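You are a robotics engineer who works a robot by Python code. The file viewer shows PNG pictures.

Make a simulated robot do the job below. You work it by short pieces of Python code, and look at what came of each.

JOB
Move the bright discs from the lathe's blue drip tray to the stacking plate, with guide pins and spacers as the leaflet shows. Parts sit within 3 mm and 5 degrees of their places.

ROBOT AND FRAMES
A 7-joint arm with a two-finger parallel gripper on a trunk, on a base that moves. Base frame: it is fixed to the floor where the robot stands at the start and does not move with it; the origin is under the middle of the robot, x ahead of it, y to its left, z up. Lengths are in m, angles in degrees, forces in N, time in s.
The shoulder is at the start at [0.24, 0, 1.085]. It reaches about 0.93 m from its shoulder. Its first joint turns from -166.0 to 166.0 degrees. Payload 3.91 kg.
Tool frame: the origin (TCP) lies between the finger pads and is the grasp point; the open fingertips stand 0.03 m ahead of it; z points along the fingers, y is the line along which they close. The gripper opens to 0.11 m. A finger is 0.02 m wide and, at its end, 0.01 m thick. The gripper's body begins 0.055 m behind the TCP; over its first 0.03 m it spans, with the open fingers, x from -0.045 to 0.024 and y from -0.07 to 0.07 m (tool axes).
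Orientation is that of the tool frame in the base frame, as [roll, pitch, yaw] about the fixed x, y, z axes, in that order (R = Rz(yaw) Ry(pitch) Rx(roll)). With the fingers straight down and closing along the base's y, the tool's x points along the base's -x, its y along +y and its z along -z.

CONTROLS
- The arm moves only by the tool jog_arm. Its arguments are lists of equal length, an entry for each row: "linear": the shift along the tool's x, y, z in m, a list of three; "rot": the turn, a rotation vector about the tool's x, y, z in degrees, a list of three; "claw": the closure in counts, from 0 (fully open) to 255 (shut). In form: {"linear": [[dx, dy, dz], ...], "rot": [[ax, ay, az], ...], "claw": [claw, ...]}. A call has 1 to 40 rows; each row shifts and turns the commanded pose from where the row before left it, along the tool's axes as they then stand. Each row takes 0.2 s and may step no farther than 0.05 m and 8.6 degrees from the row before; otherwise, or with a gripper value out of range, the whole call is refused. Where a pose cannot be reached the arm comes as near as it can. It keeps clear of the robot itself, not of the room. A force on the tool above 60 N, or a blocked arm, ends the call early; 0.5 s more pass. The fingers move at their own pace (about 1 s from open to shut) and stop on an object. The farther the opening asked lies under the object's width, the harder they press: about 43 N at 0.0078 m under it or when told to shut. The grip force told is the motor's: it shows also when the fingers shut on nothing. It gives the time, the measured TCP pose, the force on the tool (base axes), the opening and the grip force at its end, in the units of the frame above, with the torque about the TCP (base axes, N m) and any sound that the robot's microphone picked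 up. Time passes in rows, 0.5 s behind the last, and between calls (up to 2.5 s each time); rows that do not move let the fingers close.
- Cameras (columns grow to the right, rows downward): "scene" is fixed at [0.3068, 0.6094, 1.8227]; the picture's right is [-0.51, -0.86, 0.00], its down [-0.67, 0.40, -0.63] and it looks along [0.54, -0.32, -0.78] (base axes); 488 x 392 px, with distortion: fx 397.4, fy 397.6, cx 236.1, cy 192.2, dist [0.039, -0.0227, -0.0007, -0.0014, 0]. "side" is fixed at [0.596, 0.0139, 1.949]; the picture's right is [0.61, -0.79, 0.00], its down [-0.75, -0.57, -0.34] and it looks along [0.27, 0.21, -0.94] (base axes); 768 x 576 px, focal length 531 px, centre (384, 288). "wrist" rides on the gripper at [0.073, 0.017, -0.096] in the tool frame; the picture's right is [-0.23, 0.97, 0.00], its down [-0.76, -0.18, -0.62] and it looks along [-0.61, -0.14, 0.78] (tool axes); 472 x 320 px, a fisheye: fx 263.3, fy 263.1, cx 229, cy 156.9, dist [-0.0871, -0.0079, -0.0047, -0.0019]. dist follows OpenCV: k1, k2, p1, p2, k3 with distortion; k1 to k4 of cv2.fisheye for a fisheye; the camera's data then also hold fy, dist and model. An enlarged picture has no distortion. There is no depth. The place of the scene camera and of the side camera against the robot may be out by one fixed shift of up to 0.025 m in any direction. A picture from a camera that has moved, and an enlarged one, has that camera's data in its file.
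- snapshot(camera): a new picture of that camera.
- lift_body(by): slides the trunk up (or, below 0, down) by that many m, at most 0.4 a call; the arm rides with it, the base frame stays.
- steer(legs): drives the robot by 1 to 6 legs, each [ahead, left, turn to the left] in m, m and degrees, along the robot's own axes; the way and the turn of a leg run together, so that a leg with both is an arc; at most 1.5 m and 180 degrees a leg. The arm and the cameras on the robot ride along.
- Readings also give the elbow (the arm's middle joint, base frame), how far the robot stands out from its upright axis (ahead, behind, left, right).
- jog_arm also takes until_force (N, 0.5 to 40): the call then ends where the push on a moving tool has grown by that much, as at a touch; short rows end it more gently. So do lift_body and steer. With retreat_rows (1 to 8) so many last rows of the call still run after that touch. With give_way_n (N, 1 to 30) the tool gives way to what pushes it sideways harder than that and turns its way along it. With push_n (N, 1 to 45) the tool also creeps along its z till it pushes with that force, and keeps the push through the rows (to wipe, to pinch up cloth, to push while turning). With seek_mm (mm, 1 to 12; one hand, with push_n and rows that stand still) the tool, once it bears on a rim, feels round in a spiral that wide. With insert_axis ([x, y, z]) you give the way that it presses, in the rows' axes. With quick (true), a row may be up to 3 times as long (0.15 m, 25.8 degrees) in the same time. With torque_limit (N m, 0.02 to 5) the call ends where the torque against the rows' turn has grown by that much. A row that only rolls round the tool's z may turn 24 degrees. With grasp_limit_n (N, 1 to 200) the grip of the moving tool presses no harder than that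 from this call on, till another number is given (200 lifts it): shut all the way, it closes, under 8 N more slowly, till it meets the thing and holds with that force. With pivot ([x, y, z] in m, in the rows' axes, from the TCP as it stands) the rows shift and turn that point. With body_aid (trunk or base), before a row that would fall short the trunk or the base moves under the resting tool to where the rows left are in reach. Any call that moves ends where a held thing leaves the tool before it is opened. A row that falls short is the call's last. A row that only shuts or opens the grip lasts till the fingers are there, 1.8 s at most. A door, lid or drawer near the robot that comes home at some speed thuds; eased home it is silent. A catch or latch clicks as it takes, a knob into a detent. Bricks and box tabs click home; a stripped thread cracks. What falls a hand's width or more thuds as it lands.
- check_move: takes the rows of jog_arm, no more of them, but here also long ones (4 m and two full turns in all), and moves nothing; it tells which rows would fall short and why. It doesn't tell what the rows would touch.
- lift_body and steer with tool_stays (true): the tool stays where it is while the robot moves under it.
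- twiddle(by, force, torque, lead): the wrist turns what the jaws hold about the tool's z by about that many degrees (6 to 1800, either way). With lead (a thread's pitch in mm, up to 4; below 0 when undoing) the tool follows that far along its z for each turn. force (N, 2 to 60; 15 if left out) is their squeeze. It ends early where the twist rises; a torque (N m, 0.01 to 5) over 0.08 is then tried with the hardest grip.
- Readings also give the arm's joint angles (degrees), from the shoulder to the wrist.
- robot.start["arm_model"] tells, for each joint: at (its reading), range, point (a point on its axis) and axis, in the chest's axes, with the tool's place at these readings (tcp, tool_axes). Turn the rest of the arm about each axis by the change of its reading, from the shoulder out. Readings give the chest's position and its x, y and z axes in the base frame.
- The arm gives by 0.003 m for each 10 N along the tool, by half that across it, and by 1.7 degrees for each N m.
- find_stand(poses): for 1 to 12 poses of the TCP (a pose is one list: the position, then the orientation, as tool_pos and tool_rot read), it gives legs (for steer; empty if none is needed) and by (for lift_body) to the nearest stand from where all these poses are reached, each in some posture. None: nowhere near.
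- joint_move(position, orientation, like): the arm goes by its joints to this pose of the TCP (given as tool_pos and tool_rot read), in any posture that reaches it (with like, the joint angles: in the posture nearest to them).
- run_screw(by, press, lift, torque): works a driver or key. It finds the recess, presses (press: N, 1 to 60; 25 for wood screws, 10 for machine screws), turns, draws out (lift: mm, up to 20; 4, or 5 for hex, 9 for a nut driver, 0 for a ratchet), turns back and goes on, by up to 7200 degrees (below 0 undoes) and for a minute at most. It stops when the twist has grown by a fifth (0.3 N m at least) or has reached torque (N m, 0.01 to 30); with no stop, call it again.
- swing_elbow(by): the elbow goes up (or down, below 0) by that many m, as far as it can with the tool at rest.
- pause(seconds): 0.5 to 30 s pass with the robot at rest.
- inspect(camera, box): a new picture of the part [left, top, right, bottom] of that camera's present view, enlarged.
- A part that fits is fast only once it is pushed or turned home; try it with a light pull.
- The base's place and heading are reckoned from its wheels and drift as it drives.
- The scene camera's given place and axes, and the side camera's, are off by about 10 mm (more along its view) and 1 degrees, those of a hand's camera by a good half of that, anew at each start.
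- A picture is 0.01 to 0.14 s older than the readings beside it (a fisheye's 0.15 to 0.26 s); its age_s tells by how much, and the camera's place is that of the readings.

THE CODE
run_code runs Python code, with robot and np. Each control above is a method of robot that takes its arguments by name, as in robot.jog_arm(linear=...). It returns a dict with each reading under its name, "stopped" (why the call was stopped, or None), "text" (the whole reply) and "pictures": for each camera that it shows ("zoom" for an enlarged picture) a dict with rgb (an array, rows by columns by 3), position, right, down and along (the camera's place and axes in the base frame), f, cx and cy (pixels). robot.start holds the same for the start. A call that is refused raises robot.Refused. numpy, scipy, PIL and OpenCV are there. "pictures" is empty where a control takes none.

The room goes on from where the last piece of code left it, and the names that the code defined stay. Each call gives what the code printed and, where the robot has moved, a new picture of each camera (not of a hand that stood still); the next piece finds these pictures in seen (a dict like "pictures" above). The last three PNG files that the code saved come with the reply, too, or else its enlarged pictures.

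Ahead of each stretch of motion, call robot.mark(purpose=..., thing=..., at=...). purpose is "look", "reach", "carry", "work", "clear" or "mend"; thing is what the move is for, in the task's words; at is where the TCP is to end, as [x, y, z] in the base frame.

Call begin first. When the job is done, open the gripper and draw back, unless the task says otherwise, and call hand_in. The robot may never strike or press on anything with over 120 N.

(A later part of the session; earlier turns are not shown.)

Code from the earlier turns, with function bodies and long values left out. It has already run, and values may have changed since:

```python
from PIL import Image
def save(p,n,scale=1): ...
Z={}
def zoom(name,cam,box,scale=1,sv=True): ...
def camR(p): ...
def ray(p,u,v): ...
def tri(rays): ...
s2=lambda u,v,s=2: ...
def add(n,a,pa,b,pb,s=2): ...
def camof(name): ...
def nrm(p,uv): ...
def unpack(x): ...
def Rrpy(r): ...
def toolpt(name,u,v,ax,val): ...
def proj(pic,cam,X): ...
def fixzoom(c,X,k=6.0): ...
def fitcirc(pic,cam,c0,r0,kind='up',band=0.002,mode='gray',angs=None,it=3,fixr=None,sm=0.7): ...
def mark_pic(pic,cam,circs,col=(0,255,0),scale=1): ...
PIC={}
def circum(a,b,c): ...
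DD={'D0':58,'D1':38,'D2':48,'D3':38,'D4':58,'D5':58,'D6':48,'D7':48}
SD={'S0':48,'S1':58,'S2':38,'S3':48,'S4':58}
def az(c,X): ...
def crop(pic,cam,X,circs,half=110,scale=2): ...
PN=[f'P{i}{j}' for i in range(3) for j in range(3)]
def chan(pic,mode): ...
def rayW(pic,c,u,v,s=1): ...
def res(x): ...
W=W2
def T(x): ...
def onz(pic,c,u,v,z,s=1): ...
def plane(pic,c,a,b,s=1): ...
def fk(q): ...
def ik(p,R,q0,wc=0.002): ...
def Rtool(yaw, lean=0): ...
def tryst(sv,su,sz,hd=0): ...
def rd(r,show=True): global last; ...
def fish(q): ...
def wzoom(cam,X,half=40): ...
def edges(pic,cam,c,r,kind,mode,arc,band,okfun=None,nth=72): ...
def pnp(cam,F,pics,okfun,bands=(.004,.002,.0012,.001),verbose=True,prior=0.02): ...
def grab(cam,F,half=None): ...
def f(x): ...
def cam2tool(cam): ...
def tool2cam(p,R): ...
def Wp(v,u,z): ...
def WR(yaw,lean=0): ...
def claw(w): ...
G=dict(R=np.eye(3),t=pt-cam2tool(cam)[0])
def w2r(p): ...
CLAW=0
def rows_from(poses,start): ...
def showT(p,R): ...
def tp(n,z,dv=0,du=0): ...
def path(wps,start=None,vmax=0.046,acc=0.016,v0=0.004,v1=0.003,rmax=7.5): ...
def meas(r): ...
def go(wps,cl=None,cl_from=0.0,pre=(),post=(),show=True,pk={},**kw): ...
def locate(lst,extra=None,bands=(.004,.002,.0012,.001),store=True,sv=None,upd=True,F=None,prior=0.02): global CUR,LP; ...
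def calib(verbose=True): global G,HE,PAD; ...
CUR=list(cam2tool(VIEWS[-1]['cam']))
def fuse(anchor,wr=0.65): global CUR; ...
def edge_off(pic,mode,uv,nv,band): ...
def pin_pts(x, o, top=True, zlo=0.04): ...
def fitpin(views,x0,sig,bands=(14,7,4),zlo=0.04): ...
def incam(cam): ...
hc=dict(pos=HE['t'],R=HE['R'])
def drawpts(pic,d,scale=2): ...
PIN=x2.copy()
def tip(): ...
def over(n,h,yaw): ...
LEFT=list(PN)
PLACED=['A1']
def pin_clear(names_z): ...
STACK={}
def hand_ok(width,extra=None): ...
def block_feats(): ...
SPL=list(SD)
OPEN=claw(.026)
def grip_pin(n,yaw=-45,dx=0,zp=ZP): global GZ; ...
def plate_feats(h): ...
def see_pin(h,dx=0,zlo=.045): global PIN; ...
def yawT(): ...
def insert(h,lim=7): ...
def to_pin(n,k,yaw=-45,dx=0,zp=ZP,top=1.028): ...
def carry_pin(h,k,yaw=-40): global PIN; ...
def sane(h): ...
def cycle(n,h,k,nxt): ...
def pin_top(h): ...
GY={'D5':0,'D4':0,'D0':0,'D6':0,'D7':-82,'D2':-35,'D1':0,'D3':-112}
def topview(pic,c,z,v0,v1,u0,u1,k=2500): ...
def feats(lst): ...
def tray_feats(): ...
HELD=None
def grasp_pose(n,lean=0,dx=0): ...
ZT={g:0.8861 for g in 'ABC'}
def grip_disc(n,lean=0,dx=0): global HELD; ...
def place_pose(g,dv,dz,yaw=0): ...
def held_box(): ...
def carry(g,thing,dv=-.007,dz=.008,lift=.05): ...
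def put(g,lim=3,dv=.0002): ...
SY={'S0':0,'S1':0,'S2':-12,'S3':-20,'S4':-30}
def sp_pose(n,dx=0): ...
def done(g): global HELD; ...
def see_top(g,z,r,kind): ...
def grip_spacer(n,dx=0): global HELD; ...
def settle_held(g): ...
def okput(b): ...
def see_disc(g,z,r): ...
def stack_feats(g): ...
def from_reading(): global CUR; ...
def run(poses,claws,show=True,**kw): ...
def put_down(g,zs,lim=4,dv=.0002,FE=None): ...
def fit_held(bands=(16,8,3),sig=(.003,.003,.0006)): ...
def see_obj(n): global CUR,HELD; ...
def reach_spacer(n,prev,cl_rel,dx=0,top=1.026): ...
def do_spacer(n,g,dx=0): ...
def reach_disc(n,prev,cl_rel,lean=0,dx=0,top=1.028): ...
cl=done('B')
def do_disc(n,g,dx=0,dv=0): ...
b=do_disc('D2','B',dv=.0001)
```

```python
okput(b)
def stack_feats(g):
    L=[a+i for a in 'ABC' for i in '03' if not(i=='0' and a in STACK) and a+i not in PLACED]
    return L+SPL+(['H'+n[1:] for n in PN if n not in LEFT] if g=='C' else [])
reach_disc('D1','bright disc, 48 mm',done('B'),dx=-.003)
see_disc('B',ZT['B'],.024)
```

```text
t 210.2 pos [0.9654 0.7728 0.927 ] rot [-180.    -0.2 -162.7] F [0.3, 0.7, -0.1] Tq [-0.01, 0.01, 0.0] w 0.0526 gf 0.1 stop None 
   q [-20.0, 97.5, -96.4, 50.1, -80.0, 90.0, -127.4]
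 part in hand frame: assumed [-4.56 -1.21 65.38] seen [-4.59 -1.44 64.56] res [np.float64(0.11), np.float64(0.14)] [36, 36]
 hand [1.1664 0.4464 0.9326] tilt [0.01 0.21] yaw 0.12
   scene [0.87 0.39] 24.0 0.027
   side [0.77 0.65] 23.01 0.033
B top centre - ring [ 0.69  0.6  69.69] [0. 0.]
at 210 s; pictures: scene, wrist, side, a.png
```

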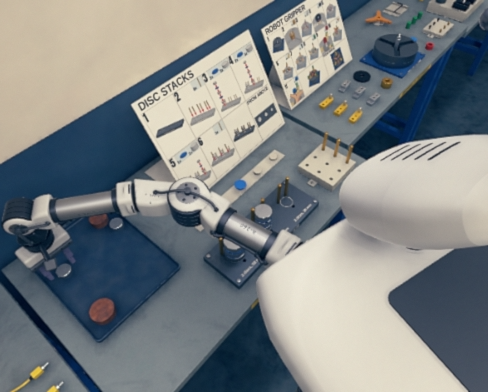

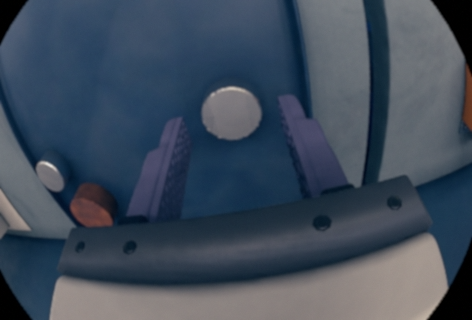

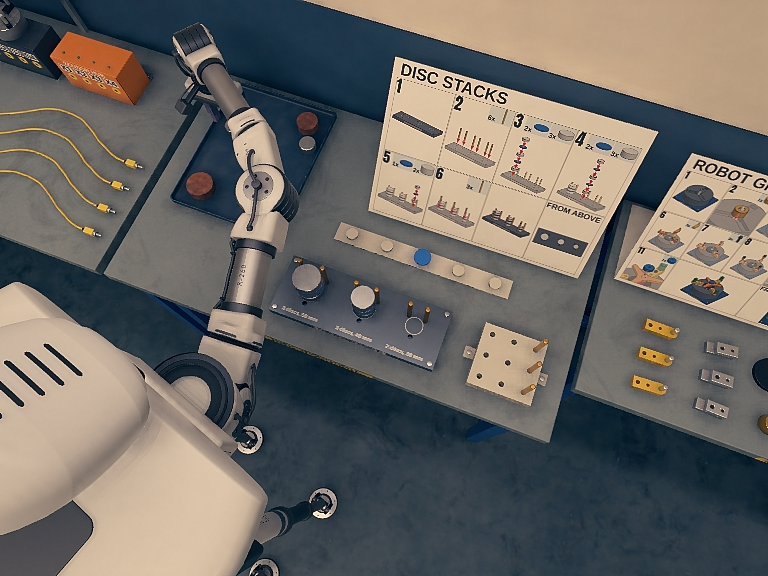

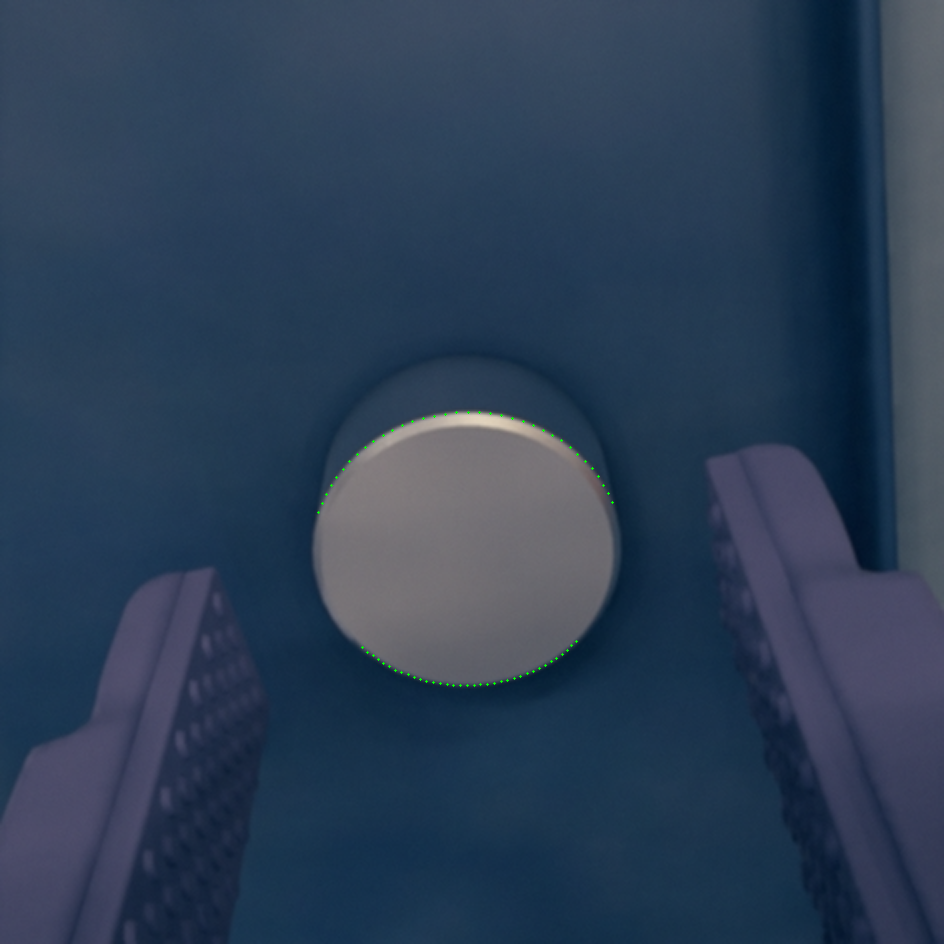

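```python
b=do_disc('D1','C',dx=-.003,dv=.0001)
```

```text
t 211.9 pos [0.9681 0.7714 0.9022] rot [-1.800e+02 -1.000e-01 -1.627e+02] F [0.8, 0.7, 0.2] Tq [-0.01, 0.02, 0.0] w 0.0368 gf 42.9 stop None 
   q [-19.7, 95.6, -97.3, 50.7, -81.0, 88.0, -127.2]
t 217.6 pos [0.8335 0.137  0.9254] rot [-180.     0.  -162.7] F [-1.0, -0.4, -1.4] Tq [-0.01, 0.02, 0.0] w 0.0368 gf 42.9 stop None 
   q [87.9, 90.0, -82.0, 127.7, -85.1, 96.3, -157.0]
A3:58/0.09 B3:58/0.07 C3:24/0.02 H00:72/0.05 H01:72/0.05 H10:72/0.05 H11:72/0.07 H20:72/0.05 H21:72/0.07
 seen [ 0.8508 -0.1218  0.9323] tilt [-0.    0.02] yaw 0.11 | moved by mm [-0.65 -1.22 -1.34]
 fused [ 0.8508 -0.1218  0.9323] tilt [0.01 0.01] yaw 0.12 | reading [ 0.8513 -0.1211  0.9316] tilt [0.01 0.01] yaw 0.12
 part in hand frame: assumed [-3.   0.  39.5] seen [-2.83  0.1  38.67] res [np.float64(0.16), np.float64(0.15)] [35, 36]
 bottom centre - place [-7.83 -1.13  7.49]
t 219.7 pos [0.841  0.1407 0.9206] rot [-180.     0.  -162.7] F [0.3, 0.0, 0.7] Tq [-0.01, 0.02, 0.04] w 0.0368 gf 42.6 stop stopped in row 8: the force on the tool changed by as much as was asked; the commanded pose now lies on the row's line, as far along as the tool got 
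   q [86.4, 89.7, -83.0, 126.8, -86.0, 95.8, -156.5]
  ended early/off; short of aim by [-0.0003 -0.0002 -0.0077]
   t: 219.7
A3:24/0.15 B3:57/0.06 C3:58/0.03 H00:72/0.08 H01:72/0.08 H10:72/0.04 H11:72/0.07 H20:72/0.04 H21:72/0.07
 seen [ 0.859  -0.121   0.9257] tilt [0.   0.03] yaw 0.10 | moved by mm [-0.08 -0.56 -1.8 ]
 fused [ 0.859  -0.121   0.9257] tilt [0.01 0.01] yaw 0.11 | reading [ 0.8595 -0.1198  0.9268] tilt [0.01 0.01] yaw 0.12
 part in hand frame: assumed [-2.83  0.1  38.67] seen [-2.85  0.13 38.73] res [np.float64(0.15), np.float64(0.11)] [33, 36]
 bottom centre - place [ 0.35 -0.33  0.83]
at 220 s; pictures: scene, wrist, side, a.png
```

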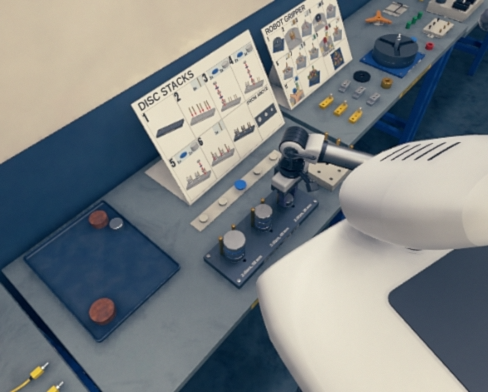

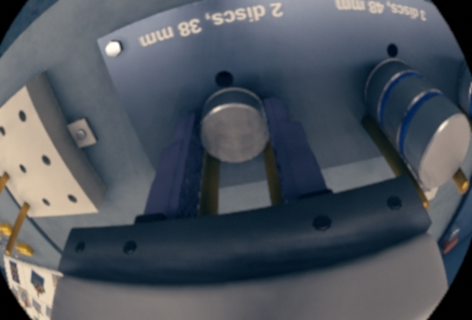

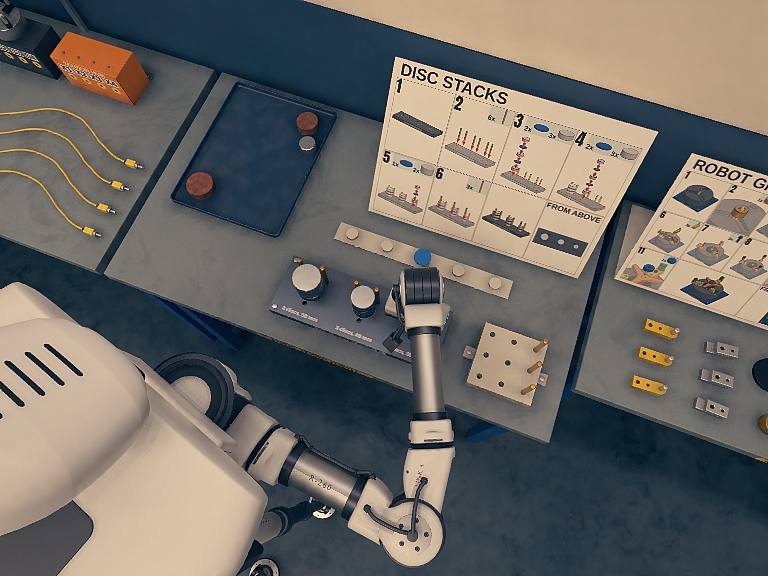

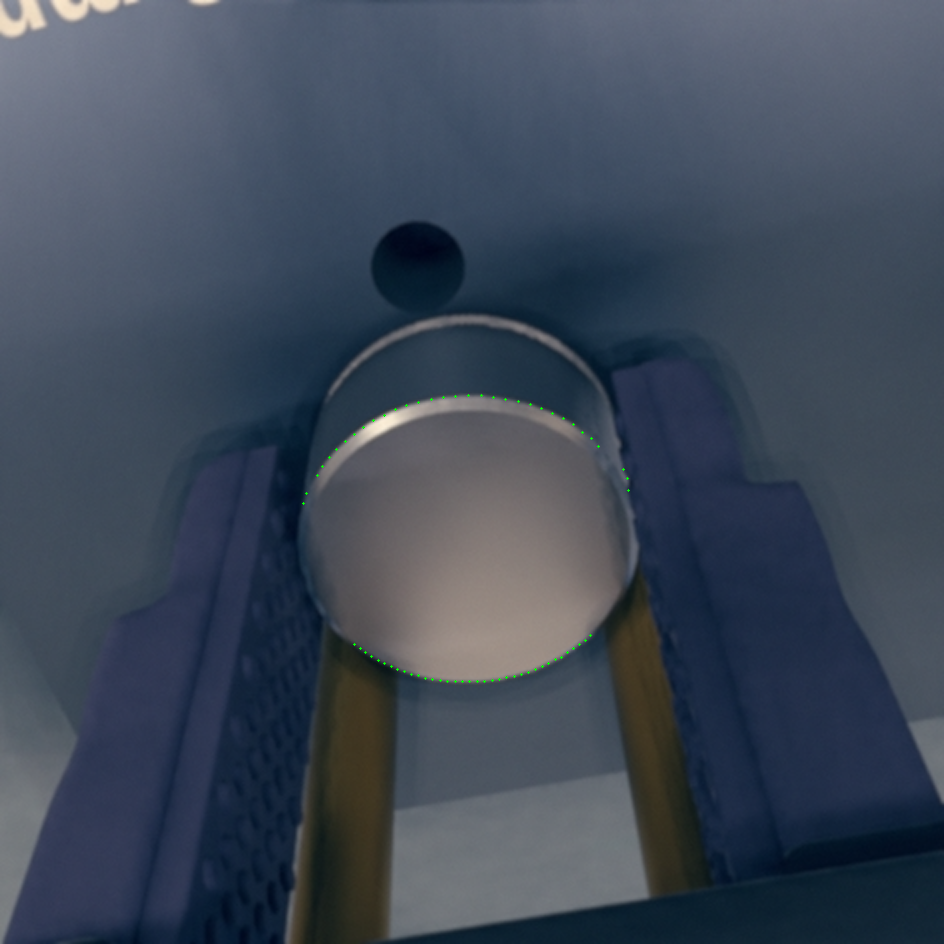

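```python
okput(b); SY['S2']=0
reach_spacer('S2','bright disc, 38 mm',done('C'),dx=-.002)
def do_spacer(n,g,dx=0,dv=0):
    grip_spacer(n,dx)
    Z['held']=wzoom(hc,HELD['c'],85); c=fit_held(); assert .026<c[2]<.0315
    HELD['c']=c
    carry(g,f'spacer, {SD[n]} mm',lift=.035); settle_held(g)
    return put(g,lim=2.5,dv=dv)
b=do_spacer('S2','C',dx=-.002)
```

```text
t 223.5 pos [0.9764 0.2197 0.9159] rot [-1.800e+02 -1.000e-01 -1.632e+02] F [-0.7, -0.6, -0.6] Tq [0.01, -0.02, 0.02] w 0.0509 gf 0.1 stop None 
   q [61.0, 92.7, -86.6, 104.8, -86.5, 92.6, -152.5]
 part in hand frame: assumed [-1.79 -0.57 43.93] seen [-1.58  0.74 43.67] res [np.float64(0.34), np.float64(0.13)] [36, 36]
 hand [ 1.0121 -0.0862  0.9219] tilt [0.01 0.11] yaw -0.38
t 225.4 pos [0.9768 0.219  0.9039] rot [-1.800e+02 -1.000e-01 -1.627e+02] F [-0.9, -0.6, -0.7] Tq [-0.03, -0.02, 0.02] w 0.0368 gf 17.0 stop None 
   q [61.0, 91.8, -87.9, 105.1, -87.6, 91.6, -152.9]
 part in hand frame: assumed [-2.  0. 30.] seen [-1.73  0.19 29.44] res [np.float64(0.42), np.float64(0.16)] [33, 36]
t 228.9 pos [0.8353 0.1374 0.9384] rot [-1.799e+02  1.000e-01 -1.627e+02] F [-0.3, 1.1, -0.1] Tq [0.0, 0.02, 0.0] w 0.0368 gf 16.6 stop None 
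   q [87.3, 90.9, -80.4, 127.3, -83.4, 96.9, -156.6]
A3:58/0.12 B3:58/0.08 C3:58/0.05 H00:72/0.08 H01:72/0.04 H10:72/0.04 H11:72/0.08 H20:72/0.05 H21:72/0.05
 seen [ 0.8526 -0.1205  0.9438] tilt [ 0.04 -0.07] yaw 0.14 | moved by mm [-0.16  0.17  0.23]
 fused [ 0.8526 -0.1205  0.9438] tilt [-0.04 -0.09] yaw 0.13 | reading [ 0.8531 -0.1213  0.9446] tilt [-0.09 -0.09] yaw 0.12
 part in hand frame: assumed [-1.73  0.19 29.44] seen [-1.52  0.04 29.15] res [np.float64(0.23), np.float64(0.3)] [35, 36]
 bottom centre - place [-7.33  0.06  8.52]
t 230.7 pos [0.8419 0.1402 0.9317] rot [-1.799e+02  1.000e-01 -1.627e+02] F [0.2, 0.1, 0.8] Tq [0.0, 0.01, 0.0] w 0.0368 gf 17.2 stop stopped in row 6: the force on the tool changed by as much as was asked; the commanded pose now lies on the row's line, as far along as the tool got 
   q [86.3, 90.6, -81.5, 126.4, -84.5, 96.4, -156.6]
  ended early/off; short of aim by [ 0.0002 -0.0008 -0.0068]
   t: 230.7
A3:57/0.08 B3:58/0.08 C3:57/0.02 H00:72/0.08 H01:72/0.07 H10:72/0.03 H11:72/0.07 H20:72/0.05 H21:72/0.07
 seen [ 0.8595 -0.1217  0.9374] tilt [ 0.   -0.12] yaw 0.09 | moved by mm [-0.25 -1.94  0.37]
 fused [ 0.8595 -0.1217  0.9374] tilt [-0.06 -0.1 ] yaw 0.11 | reading [ 0.8602 -0.1206  0.9379] tilt [-0.09 -0.09] yaw 0.12
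 part in hand frame: assumed [-1.52  0.04 29.15] seen [-1.92 -0.07 29.71] res [np.float64(0.38), np.float64(0.25)] [36, 36]
 bottom centre - place [-0.03 -1.24  1.62]
at 231 s; pictures: scene, wrist, side, a.png
```

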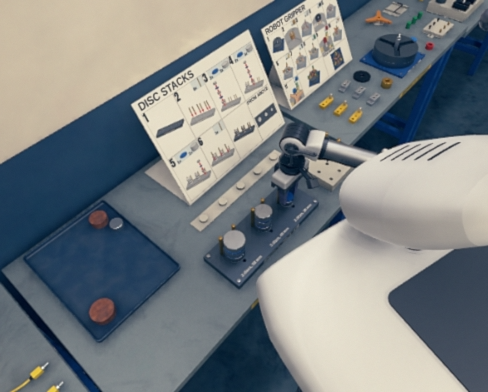

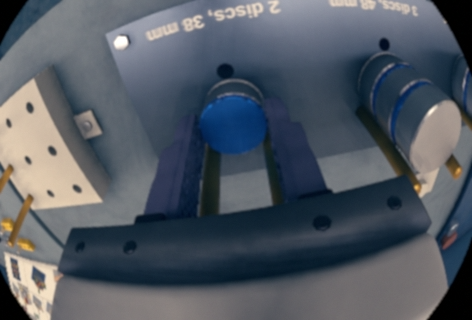

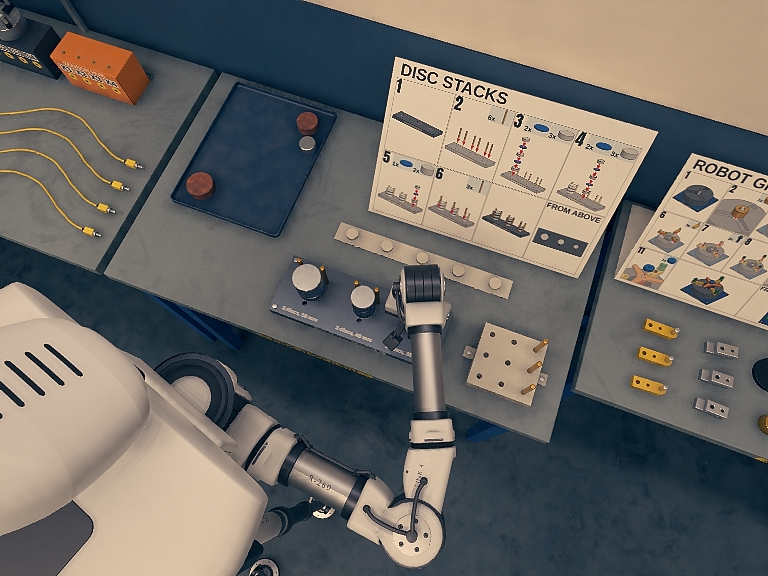

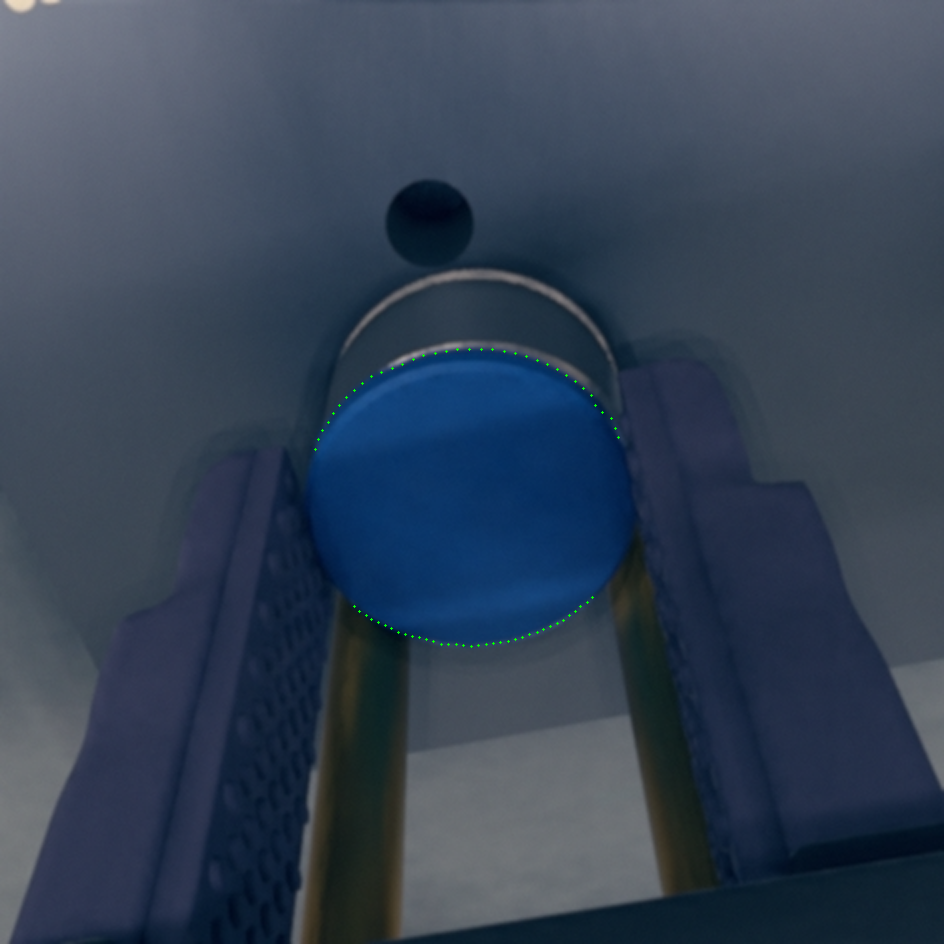

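```python
GY['D3']=-118; cl=done('C'); ZT['C']+=.0007
reach_disc('D3','spacer, 38 mm',cl,dx=-.003)
see_top('C',ZT['C']-.0003,.019,'spacer')
```

```text
t 236.9 pos [1.0415 0.6047 0.9296] rot [179.7  -0.2  79.1] F [0.0, -0.2, -0.5] Tq [-0.02, 0.0, 0.03] w 0.0519 gf 0.1 stop None 
   q [3.8, 102.2, -100.6, 67.5, -74.8, 84.9, -16.9]
 part in hand frame: assumed [-3.580e+00 -6.000e-02  6.666e+01] seen [-7.35 -1.39 69.24] res [np.float64(0.86), np.float64(0.87)] [33, 36]
Traceback (most recent call last):
  File "code71", line 3, in <module>
    reach_disc('D3','spacer, 38 mm',cl,dx=-.003)
    ~~~~~~~~~~^^^^^^^^^^^^^^^^^^^^^^^^^^^^^^^^^^
  File "code63", line 9, in reach_disc
    see_obj(n)
    ~~~~~~~^^^
  File "code61", line 29, in see_obj
    Z['held']=wzoom(hc,HELD['c']-[0,0,HELD['h']/2],80); c=fit_held((30,16,8,3),(.003,.003,.002)); assert np.linalg.norm(c-HELD['c'])<.004
                                                                                                         ^^^^^^^^^^^^^^^^^^^^^^^^^^^^^^^^
AssertionError
at 237 s; pictures: scene, wrist, side, a.png
```

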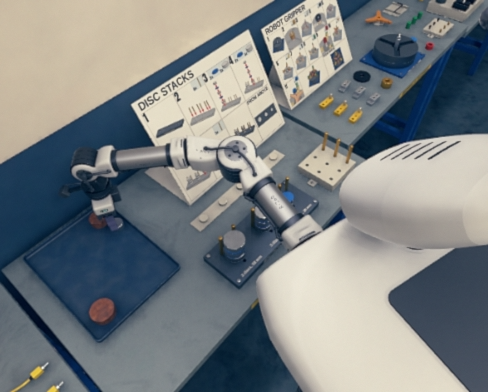

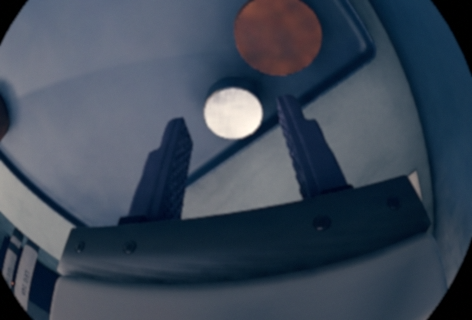

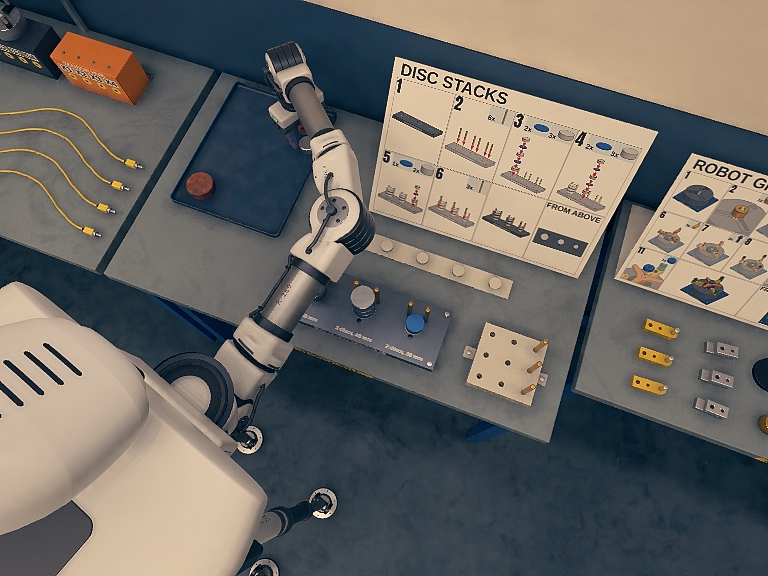

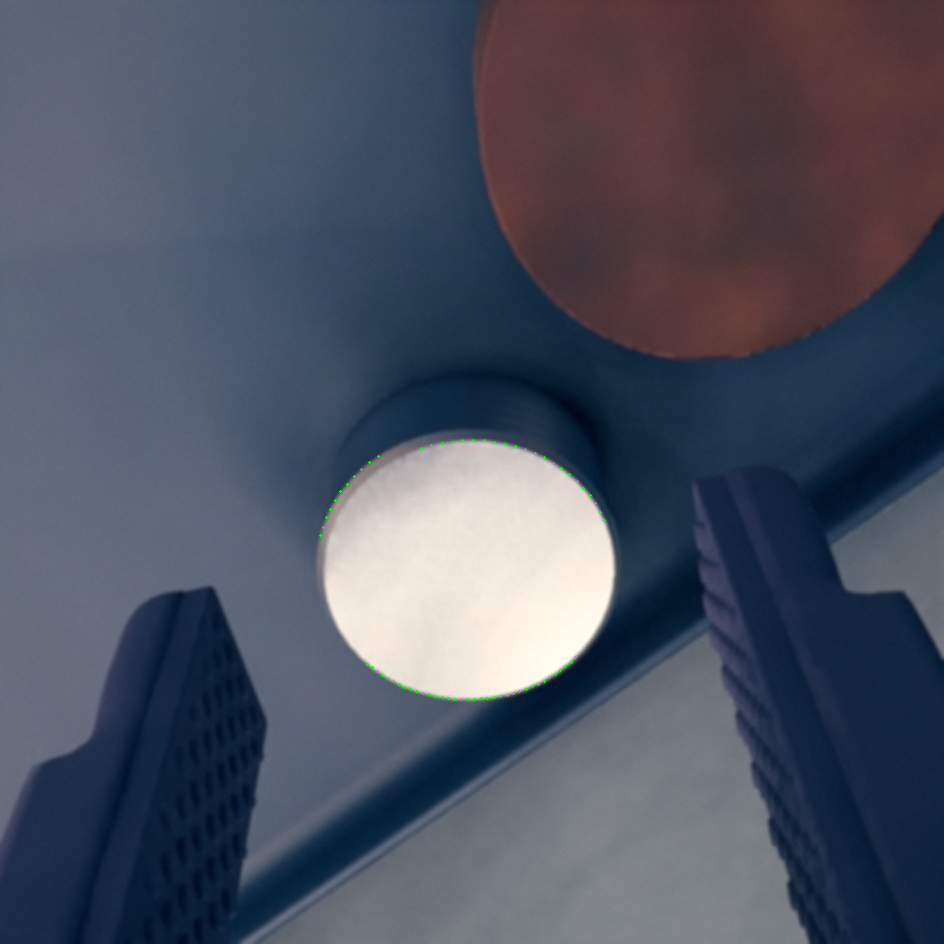

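```python
HELD=None; from_reading()
F={'D3':(np.r_[W['D3'][:2],.8879],.01805,'down','gray',None),'R0':(W['R0'],.0249,'down','gold',None)}
locate(None,F=F,bands=(.004,.002,.001),store=False,sv=['D3','R0'],prior=.004); fuse(W['D3'],.9)
print('disc bottom in tool',(CUR[1].T@(np.r_[W['D3'][:2],.868]-CUR[0])*1000).round(2))
see_top('C',ZT['C']-.0003,.019,'spacer')
```

```text
D3:69/0.02 R0:69/0.03
 seen [1.1897 0.2651 0.9352] tilt [0.11 0.47] yaw -118.32 | moved by mm [ 1.55  0.85 -0.62]
 fused [1.1896 0.2654 0.9352] tilt [0.27 0.24] yaw -118.10 | reading [1.1881 0.2643 0.9358] tilt [0.29 0.21] yaw -118.08
disc bottom in tool [-5.63 -0.59 67.17]
   scene [-0.16 -0.62  0.  ] 0.05
   side [-0.2  -1.01  0.  ] 0.043
C spacer edge centre - ring [ 1.000e-02 -9.800e-01  2.382e+01] [0.0001 0.0001]
at 237 s; pictures: a.png
```

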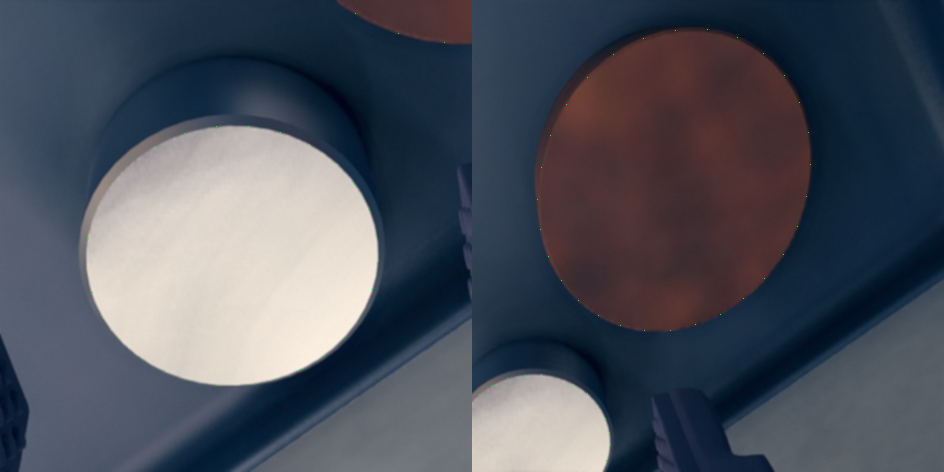

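```python
grip_disc('D3',dx=-.003); carry('C','bright disc, 38 mm'); settle_held('C')
```

```text
t 238.8 pos [1.0414 0.6017 0.9002] rot [-1.796e+02  1.000e-01  7.910e+01] F [0.6, 0.9, 0.2] Tq [0.03, -0.06, 0.03] w 0.0369 gf 42.8 stop None 
   q [3.9, 100.0, -101.8, 67.8, -75.8, 83.3, -16.9]
t 244.7 pos [0.8333 0.1366 0.9535] rot [ 179.9   -0.2 -162.9] F [0.6, 0.8, -2.1] Tq [0.04, -0.01, -0.02] w 0.0369 gf 42.9 stop None 
   q [87.6, 93.6, -79.4, 126.6, -80.5, 96.4, -157.1]
A3:57/0.12 B3:58/0.11 C3:57/0.04 H00:72/0.07 H01:72/0.06 H10:72/0.04 H11:72/0.10 H20:72/0.05 H21:72/0.08
 seen [ 0.8509 -0.1221  0.9587] tilt [0.18 0.28] yaw -0.05 | moved by mm [-0.56 -1.61  0.45]
 fused [ 0.8509 -0.1221  0.9587] tilt [0.14 0.23] yaw -0.07 | reading [ 0.851  -0.1215  0.9597] tilt [0.11 0.21] yaw -0.08
 part in hand frame: assumed [-3.   0.  39.5] seen [-2.19  0.05 37.14] res [np.float64(0.12), np.float64(0.4)] [31, 36]
 bottom centre - place [-8.56 -1.43 10.79]
at 245 s; pictures: scene, wrist, side, a.png
```

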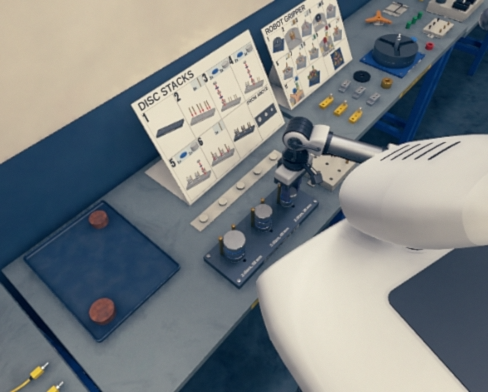

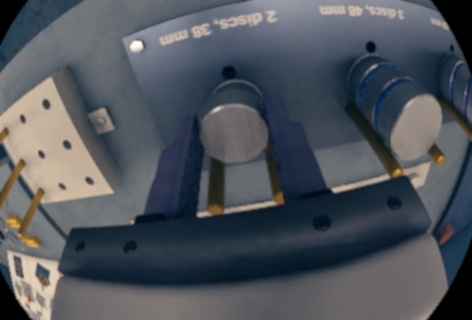

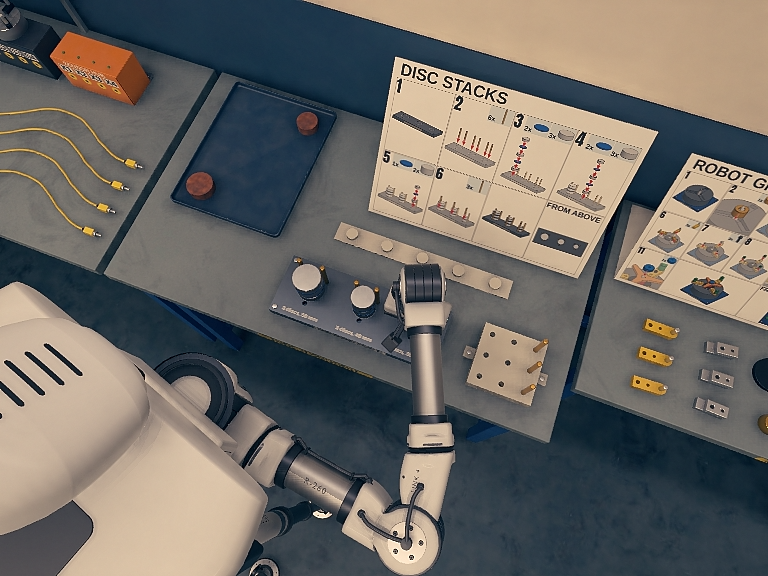

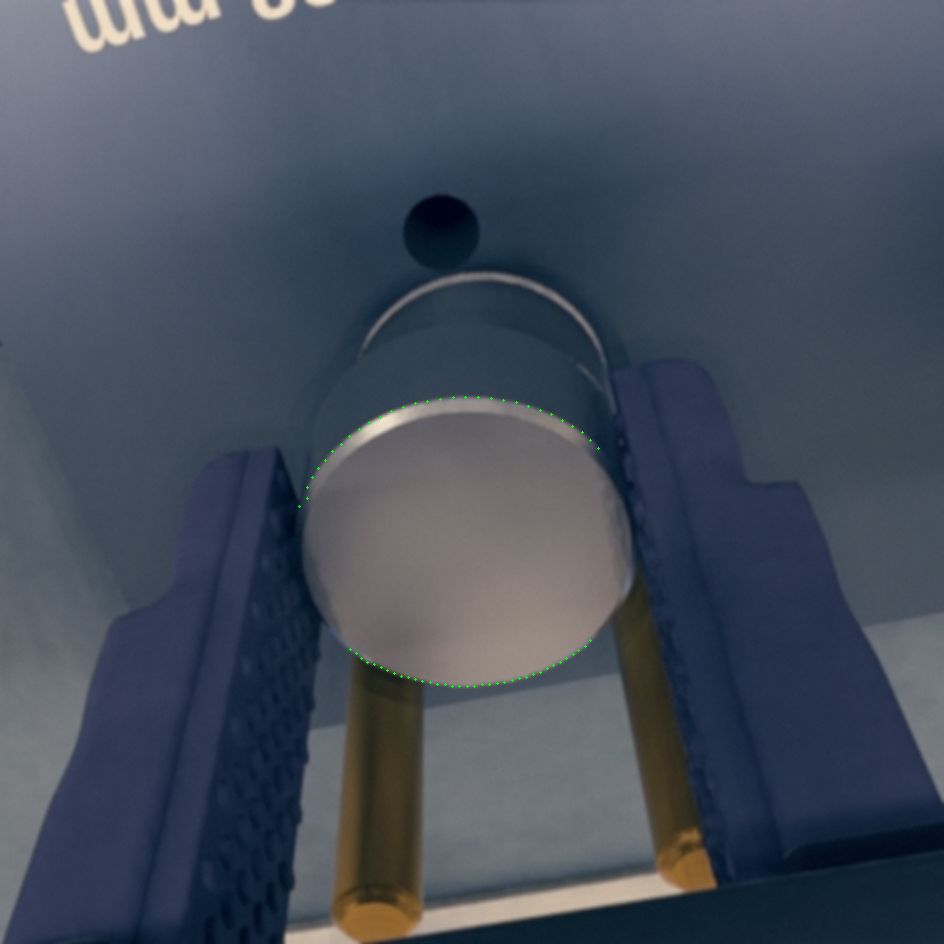

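```python
b=put('C',lim=3,dv=.0002)
for z,dv in [(1.02,-.018),(0.985,-.006),(0.972,-.006)]:
    seq=[(np.r_[CUR[0][:2],1.03],CUR[1]),(tp('B3',1.03,-.02),WR(0)),(tp('A3',1.02,-.018),WR(0)),(tp('A3',z,dv),WR(0))]
    L,A=rows_from(seq,CUR); print(z,robot.check_move(linear=L,rot=A,claw=[CLAW]*len(L))['text'])
for sz in (1.085,1.045,1.02):
    q=np.array(last['joint angles'])
    for z,dv in [(1.02,-.018),(0.985,-.006),(0.972,-.006)]:
        p=w2r(tp('A3',z,dv))-np.array(last['chest position'])+[0,0,1.085-sz]; q,e=ik(p,G['R']@WR(0),q); print(sz,z,round(e,4),q.round(0))
```

```text
t 246.6 pos [0.8416 0.1408 0.9432] rot [-1.798e+02  1.000e-01 -1.628e+02] F [-0.2, 0.4, -1.1] Tq [0.0, 0.05, 0.01] w 0.0369 gf 42.7 stop stopped in row 7: the force on the tool changed by as much as was asked; the commanded pose now lies on the row's line, as far along as the tool got 
   q [86.4, 93.1, -81.0, 126.2, -82.3, 95.4, -156.5]
  ended early/off; short of aim by [-0.0006 -0.     -0.0055]
   t: 246.6
A3:57/0.09 B3:58/0.06 C3:58/0.01 H00:72/0.08 H01:72/0.07 H10:72/0.03 H11:72/0.09 H20:72/0.04 H21:72/0.09
 seen [ 0.8597 -0.1213  0.949 ] tilt [-0.16 -0.05] yaw -0.06 | moved by mm [-0.36 -0.79  0.55]
 fused [ 0.8597 -0.1213  0.949 ] tilt [-0.18 -0.08] yaw -0.01 | reading [ 0.8601 -0.1199  0.9494] tilt [-0.19 -0.09] yaw 0.02
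 part in hand frame: assumed [-2.19  0.05 37.14] seen [-2.18  0.1  37.2 ] res [np.float64(0.25), np.float64(0.31)] [31, 36]
 bottom centre - place [ 0.42 -0.81  0.99]
1.02 every row is in reach
0.985 every row is in reach
0.972 would fall short: row 4 (row 4: joint 4 at its end (1 is at the shoulder); short by 0.013 m and 0.0 degrees; the last pose is in reach with the trunk moved by -0.05 m; with body_aid the robot looks for a place from which the rows are in reach)
1.085 1.02 0.0 [  65.  103.  -64.  146.  -61.   93. -112.]
1.085 0.985 0.0 [  63.  102.  -71.  147.  -68.   90. -111.]
1.085 0.972 0.0014 [  62.  100.  -74.  147.  -70.   91. -111.]
1.045 1.02 0.0 [  65.  106.  -57.  142.  -54.   96. -113.]
1.045 0.985 0.0 [  63.  104.  -64.  144.  -61.   93. -113.]
1.045 0.972 0.0 [  63.  103.  -66.  145.  -63.   92. -112.]
1.02 1.02 0.0 [  65.  107.  -54.  140.  -51.   98. -114.]
1.02 0.985 0.0 [  63.  105.  -60.  142.  -57.   95. -113.]
1.02 0.972 0.0 [  63.  104.  -62.  143.  -59.   94. -113.]
at 247 s; pictures: scene, wrist, side, a.png
```

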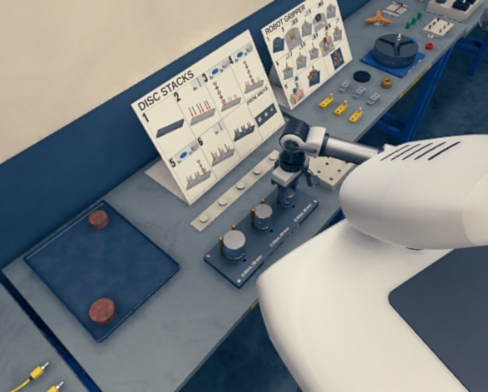

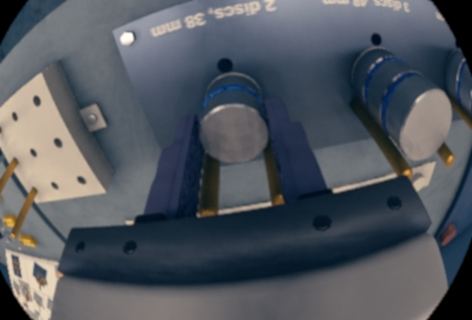

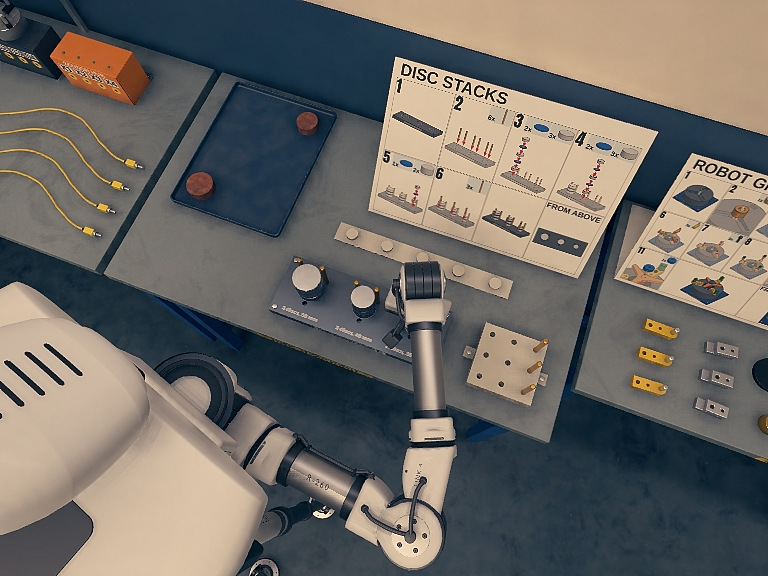

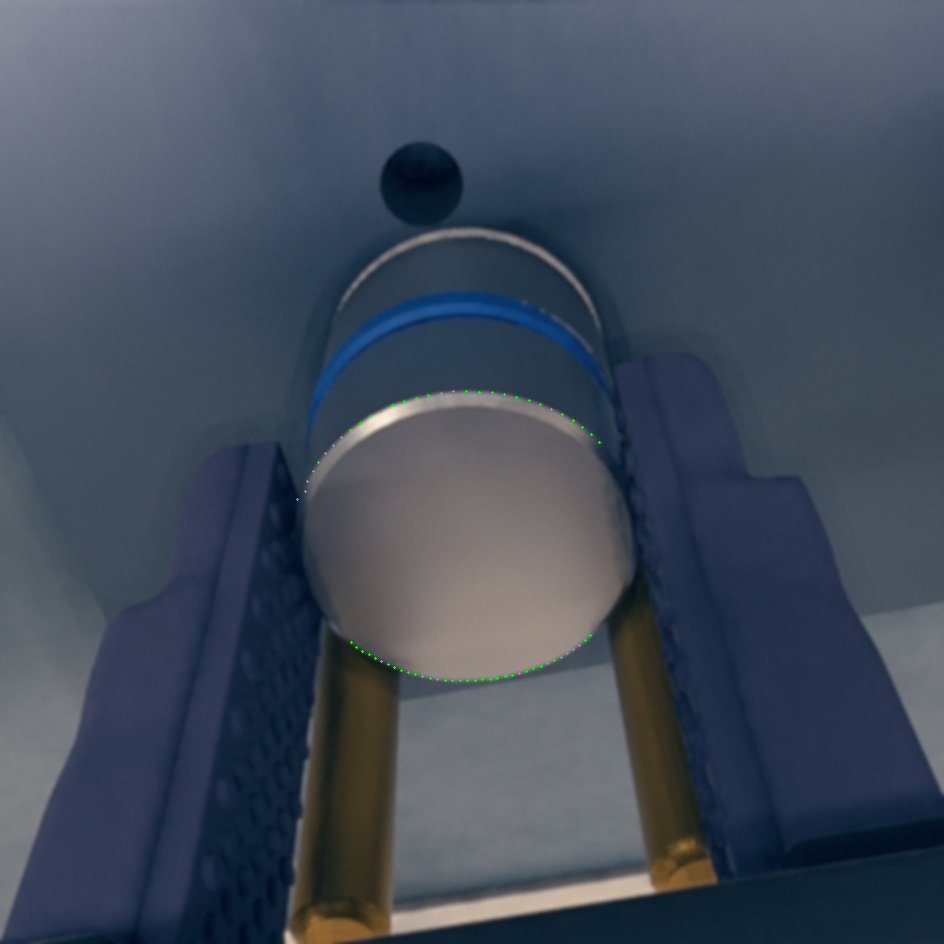

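```python
okput(b); cl=done('C')
def to_pin2(n,k,prev,cl_rel,dx,zp,top=1.028):
    p,R=CUR; up=p.copy(); up[2]=top
    robot.mark(purpose='clear',thing=prev,at=w2r(up).tolist())
    run([tuple(CUR)],[cl_rel],show=False)
    R2=WR(-45); aim=tp(n,zp)-R2@[dx,0,0]
    robot.mark(purpose='reach',thing=f'guide pin {k}',at=w2r(aim).tolist())
    go([(up,R,.02),(np.r_[aim[:2],top],R2,.04),(np.r_[aim[:2],1.007],R2)],cl=OPEN,cl_from=1.05,post=[OPEN]*2,pk=dict(acc=.013))
    from_reading()
    locate(block_feats(),bands=(.004,.002,.001),sv=[n]); fuse(W[n]); print(' pin in tool',(CUR[1].T@(W[n]-CUR[0])*1000).round(2))
ZP2=0.9875
to_pin2('P22',7,'bright disc, 38 mm',cl,-.003,ZP2)
see_disc('C',ZT['C'],.019); see_disc('B',ZT['B'],.024); see_disc('A',ZT['A'],.029)
```

```text
t 250.4 pos [ 0.8639 -0.1066  1.0022] rot [-180.    -0.2  152.2] F [0.0, -1.3, -0.4] Tq [0.01, -0.03, 0.01] w 0.0258 gf 0.0 stop None 
   q [92.0, 97.3, -79.5, 89.5, -82.5, 100.8, -153.0]
P02:36/0.07 P22:36/0.03 H00:72/0.03 H01:72/0.05 H10:72/0.04 H11:72/0.08 H21:72/0.02
 seen [ 0.8083 -0.3634  1.0068] tilt [-0.15  0.46] yaw -45.06 | moved by mm [-0.1  -0.56 -1.55]
 fused [ 0.8081 -0.3634  1.0068] tilt [-0.05  0.3 ] yaw -45.01 | reading [ 0.8084 -0.3629  1.0083] tilt [0.01 0.21] yaw -44.98
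 pin in tool [-2.14 -1.27 40.76]
   scene [ 0.71 -0.62] 19.0 0.033
   side [ 0.84 -0.78] 18.02 0.037
C top centre - ring [ 0.86 -0.78 44.42] [0. 0.]
   scene [0.9  0.41] 24.0 0.022
   side [0.77 0.65] 23.01 0.03
B top centre - ring [ 0.71  0.6  69.67] [0. 0.]
   scene [-0.24 -0.29] 29.0 0.029
   side [-0.45  0.16] 28.02 0.027
A top centre - ring [-5.800e-01 -1.000e-02  6.963e+01] [0.0001 0.0001]
at 250 s; pictures: scene, wrist, side, a.png
```

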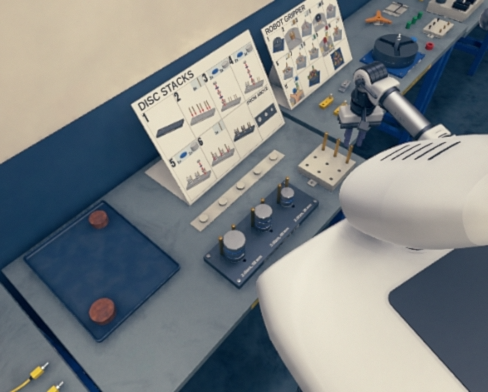

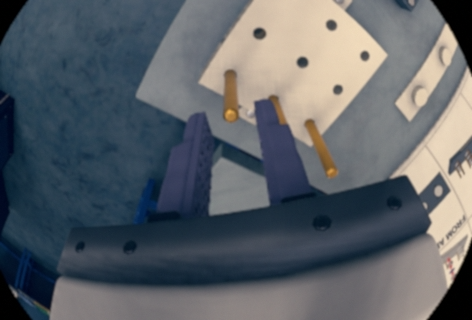

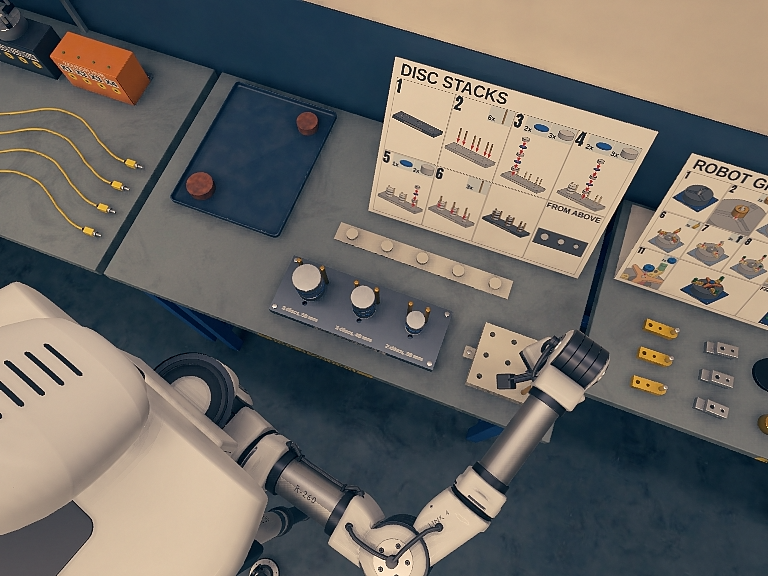

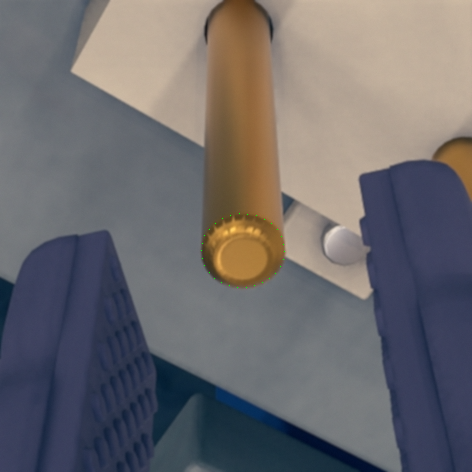

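```python
def grip_pin2(n,dx,zp):
    global GZ,PIN
    R=WR(-45); aim=tp(n,zp)-R@[dx,0,0]
    go([(np.r_[aim[:2],1.0],R,.003),(aim,R)],post=[255],pk=dict(vmax=.014,acc=.008))
    LEFT.remove(n); GZ=zp-W[n][2]; PIN=np.array([dx,0,GZ,dx,0,.0973,.0049])
    assert 0.007<last['grip_width']<0.011
PINBOX=[((-.012,-.0062,0),(.004,.0062,.125))]
def beside(h,dv,du,z,yaw=0):
    R=WR(yaw); return (tp(h,W[h][2]+z,dv,du)-R@tip(),R)
def front_path(h,via):
    p,R=CUR; zt=0.9135+tip()[2]
    R2=WR(0); return [(np.r_[p[:2],zt],R,.016),(Wp(via[0],via[1],zt-.003),R2,.05),beside(h,-.004,-.012,.008)]
def see_pin2(h,dx):
    global PIN
    locate([x for x in ['A3','B3','C3'] if x not in PLACED]+['H'+n[1:] for n in PN if n not in LEFT],extra=PINBOX,bands=(.004,.002,.001),store=False); fuse(W[h],.8)
    pw=wzoom(hc,[dx,0,.040+GZ],58); Z['pinpic']=pw
    PIN,d=fitpin([(pw,hc,True,1)],[dx,0,GZ,dx,0,.0973,.0049],np.array([.002,.001,.001,.0008,.001,.0002,.0001]),zlo=.05,bands=(14,7,4))
    Image.fromarray(drawpts(pw,d[0],2)).save('a.png')
    print(' tip - hole',(T(CUR[0]+CUR[1]@tip()-W[h])*1000).round(2))
grip_pin2('P22',-.003,ZP2)
wps=front_path('A3',(.806,.02))
poses,uu=path(wps,acc=.012); seq=poses+[beside('A3',-.0004,0,.003),beside('A3',-.0004,0,-.023)]
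L,A=rows_from(seq,CUR); t=robot.check_move(linear=L,rot=A,claw=[255]*len(L))['text']; print(len(L),t)
assert 'every row' in t
robot.mark(purpose='carry',thing='guide pin 7',at=w2r(beside('A3',0,0,-.0185)[0]).tolist())
go(wps,post=[255]*2,pk=dict(acc=.012))
see_pin2('A3',-.003)
save(fixzoom('scene',tp('A3',.93)),'b.png',2)
```

```text
t 252.1 pos [ 0.8617 -0.1075  0.9828] rot [-179.9    0.2  152.2] F [-0.4, -0.4, 0.1] Tq [0.02, 0.04, -0.02] w 0.0085 gf 43.2 stop None 
   q [93.0, 95.8, -80.7, 91.3, -84.1, 99.0, -152.6]
19 every row is in reach
t 256.0 pos [0.737  0.3359 1.0095] rot [-1.797e+02  1.000e-01 -1.625e+02] F [-0.3, 0.0, -0.7] Tq [-0.02, -0.03, 0.04] w 0.0085 gf 43.6 stop None 
   q [69.1, 109.3, -66.7, 145.1, -60.5, 86.8, -118.0]
A3:56/0.02 B3:56/0.03 C3:59/0.09 H00:72/0.10 H01:72/0.17 H10:72/0.20 H11:70/0.19 H20:72/0.15
 seen [0.8162 0.0971 1.0143] tilt [-0.1  -0.31] yaw -0.09 | moved by mm [-3.37 -0.42 -0.1 ]
 fused [0.8167 0.0974 1.0143] tilt [-0.25 -0.14] yaw 0.24 | reading [0.8178 0.0974 1.0157] tilt [-0.29 -0.09] yaw 0.32
 pin top [-3.85 -0.04 21.49] tip [-4.04  0.58] L 97.29 r 4.93 res [np.float64(0.28)]
 tip - hole [ -5.58 -12.09   7.99]
at 256 s; pictures: scene, wrist, side, a.png, b.png
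```

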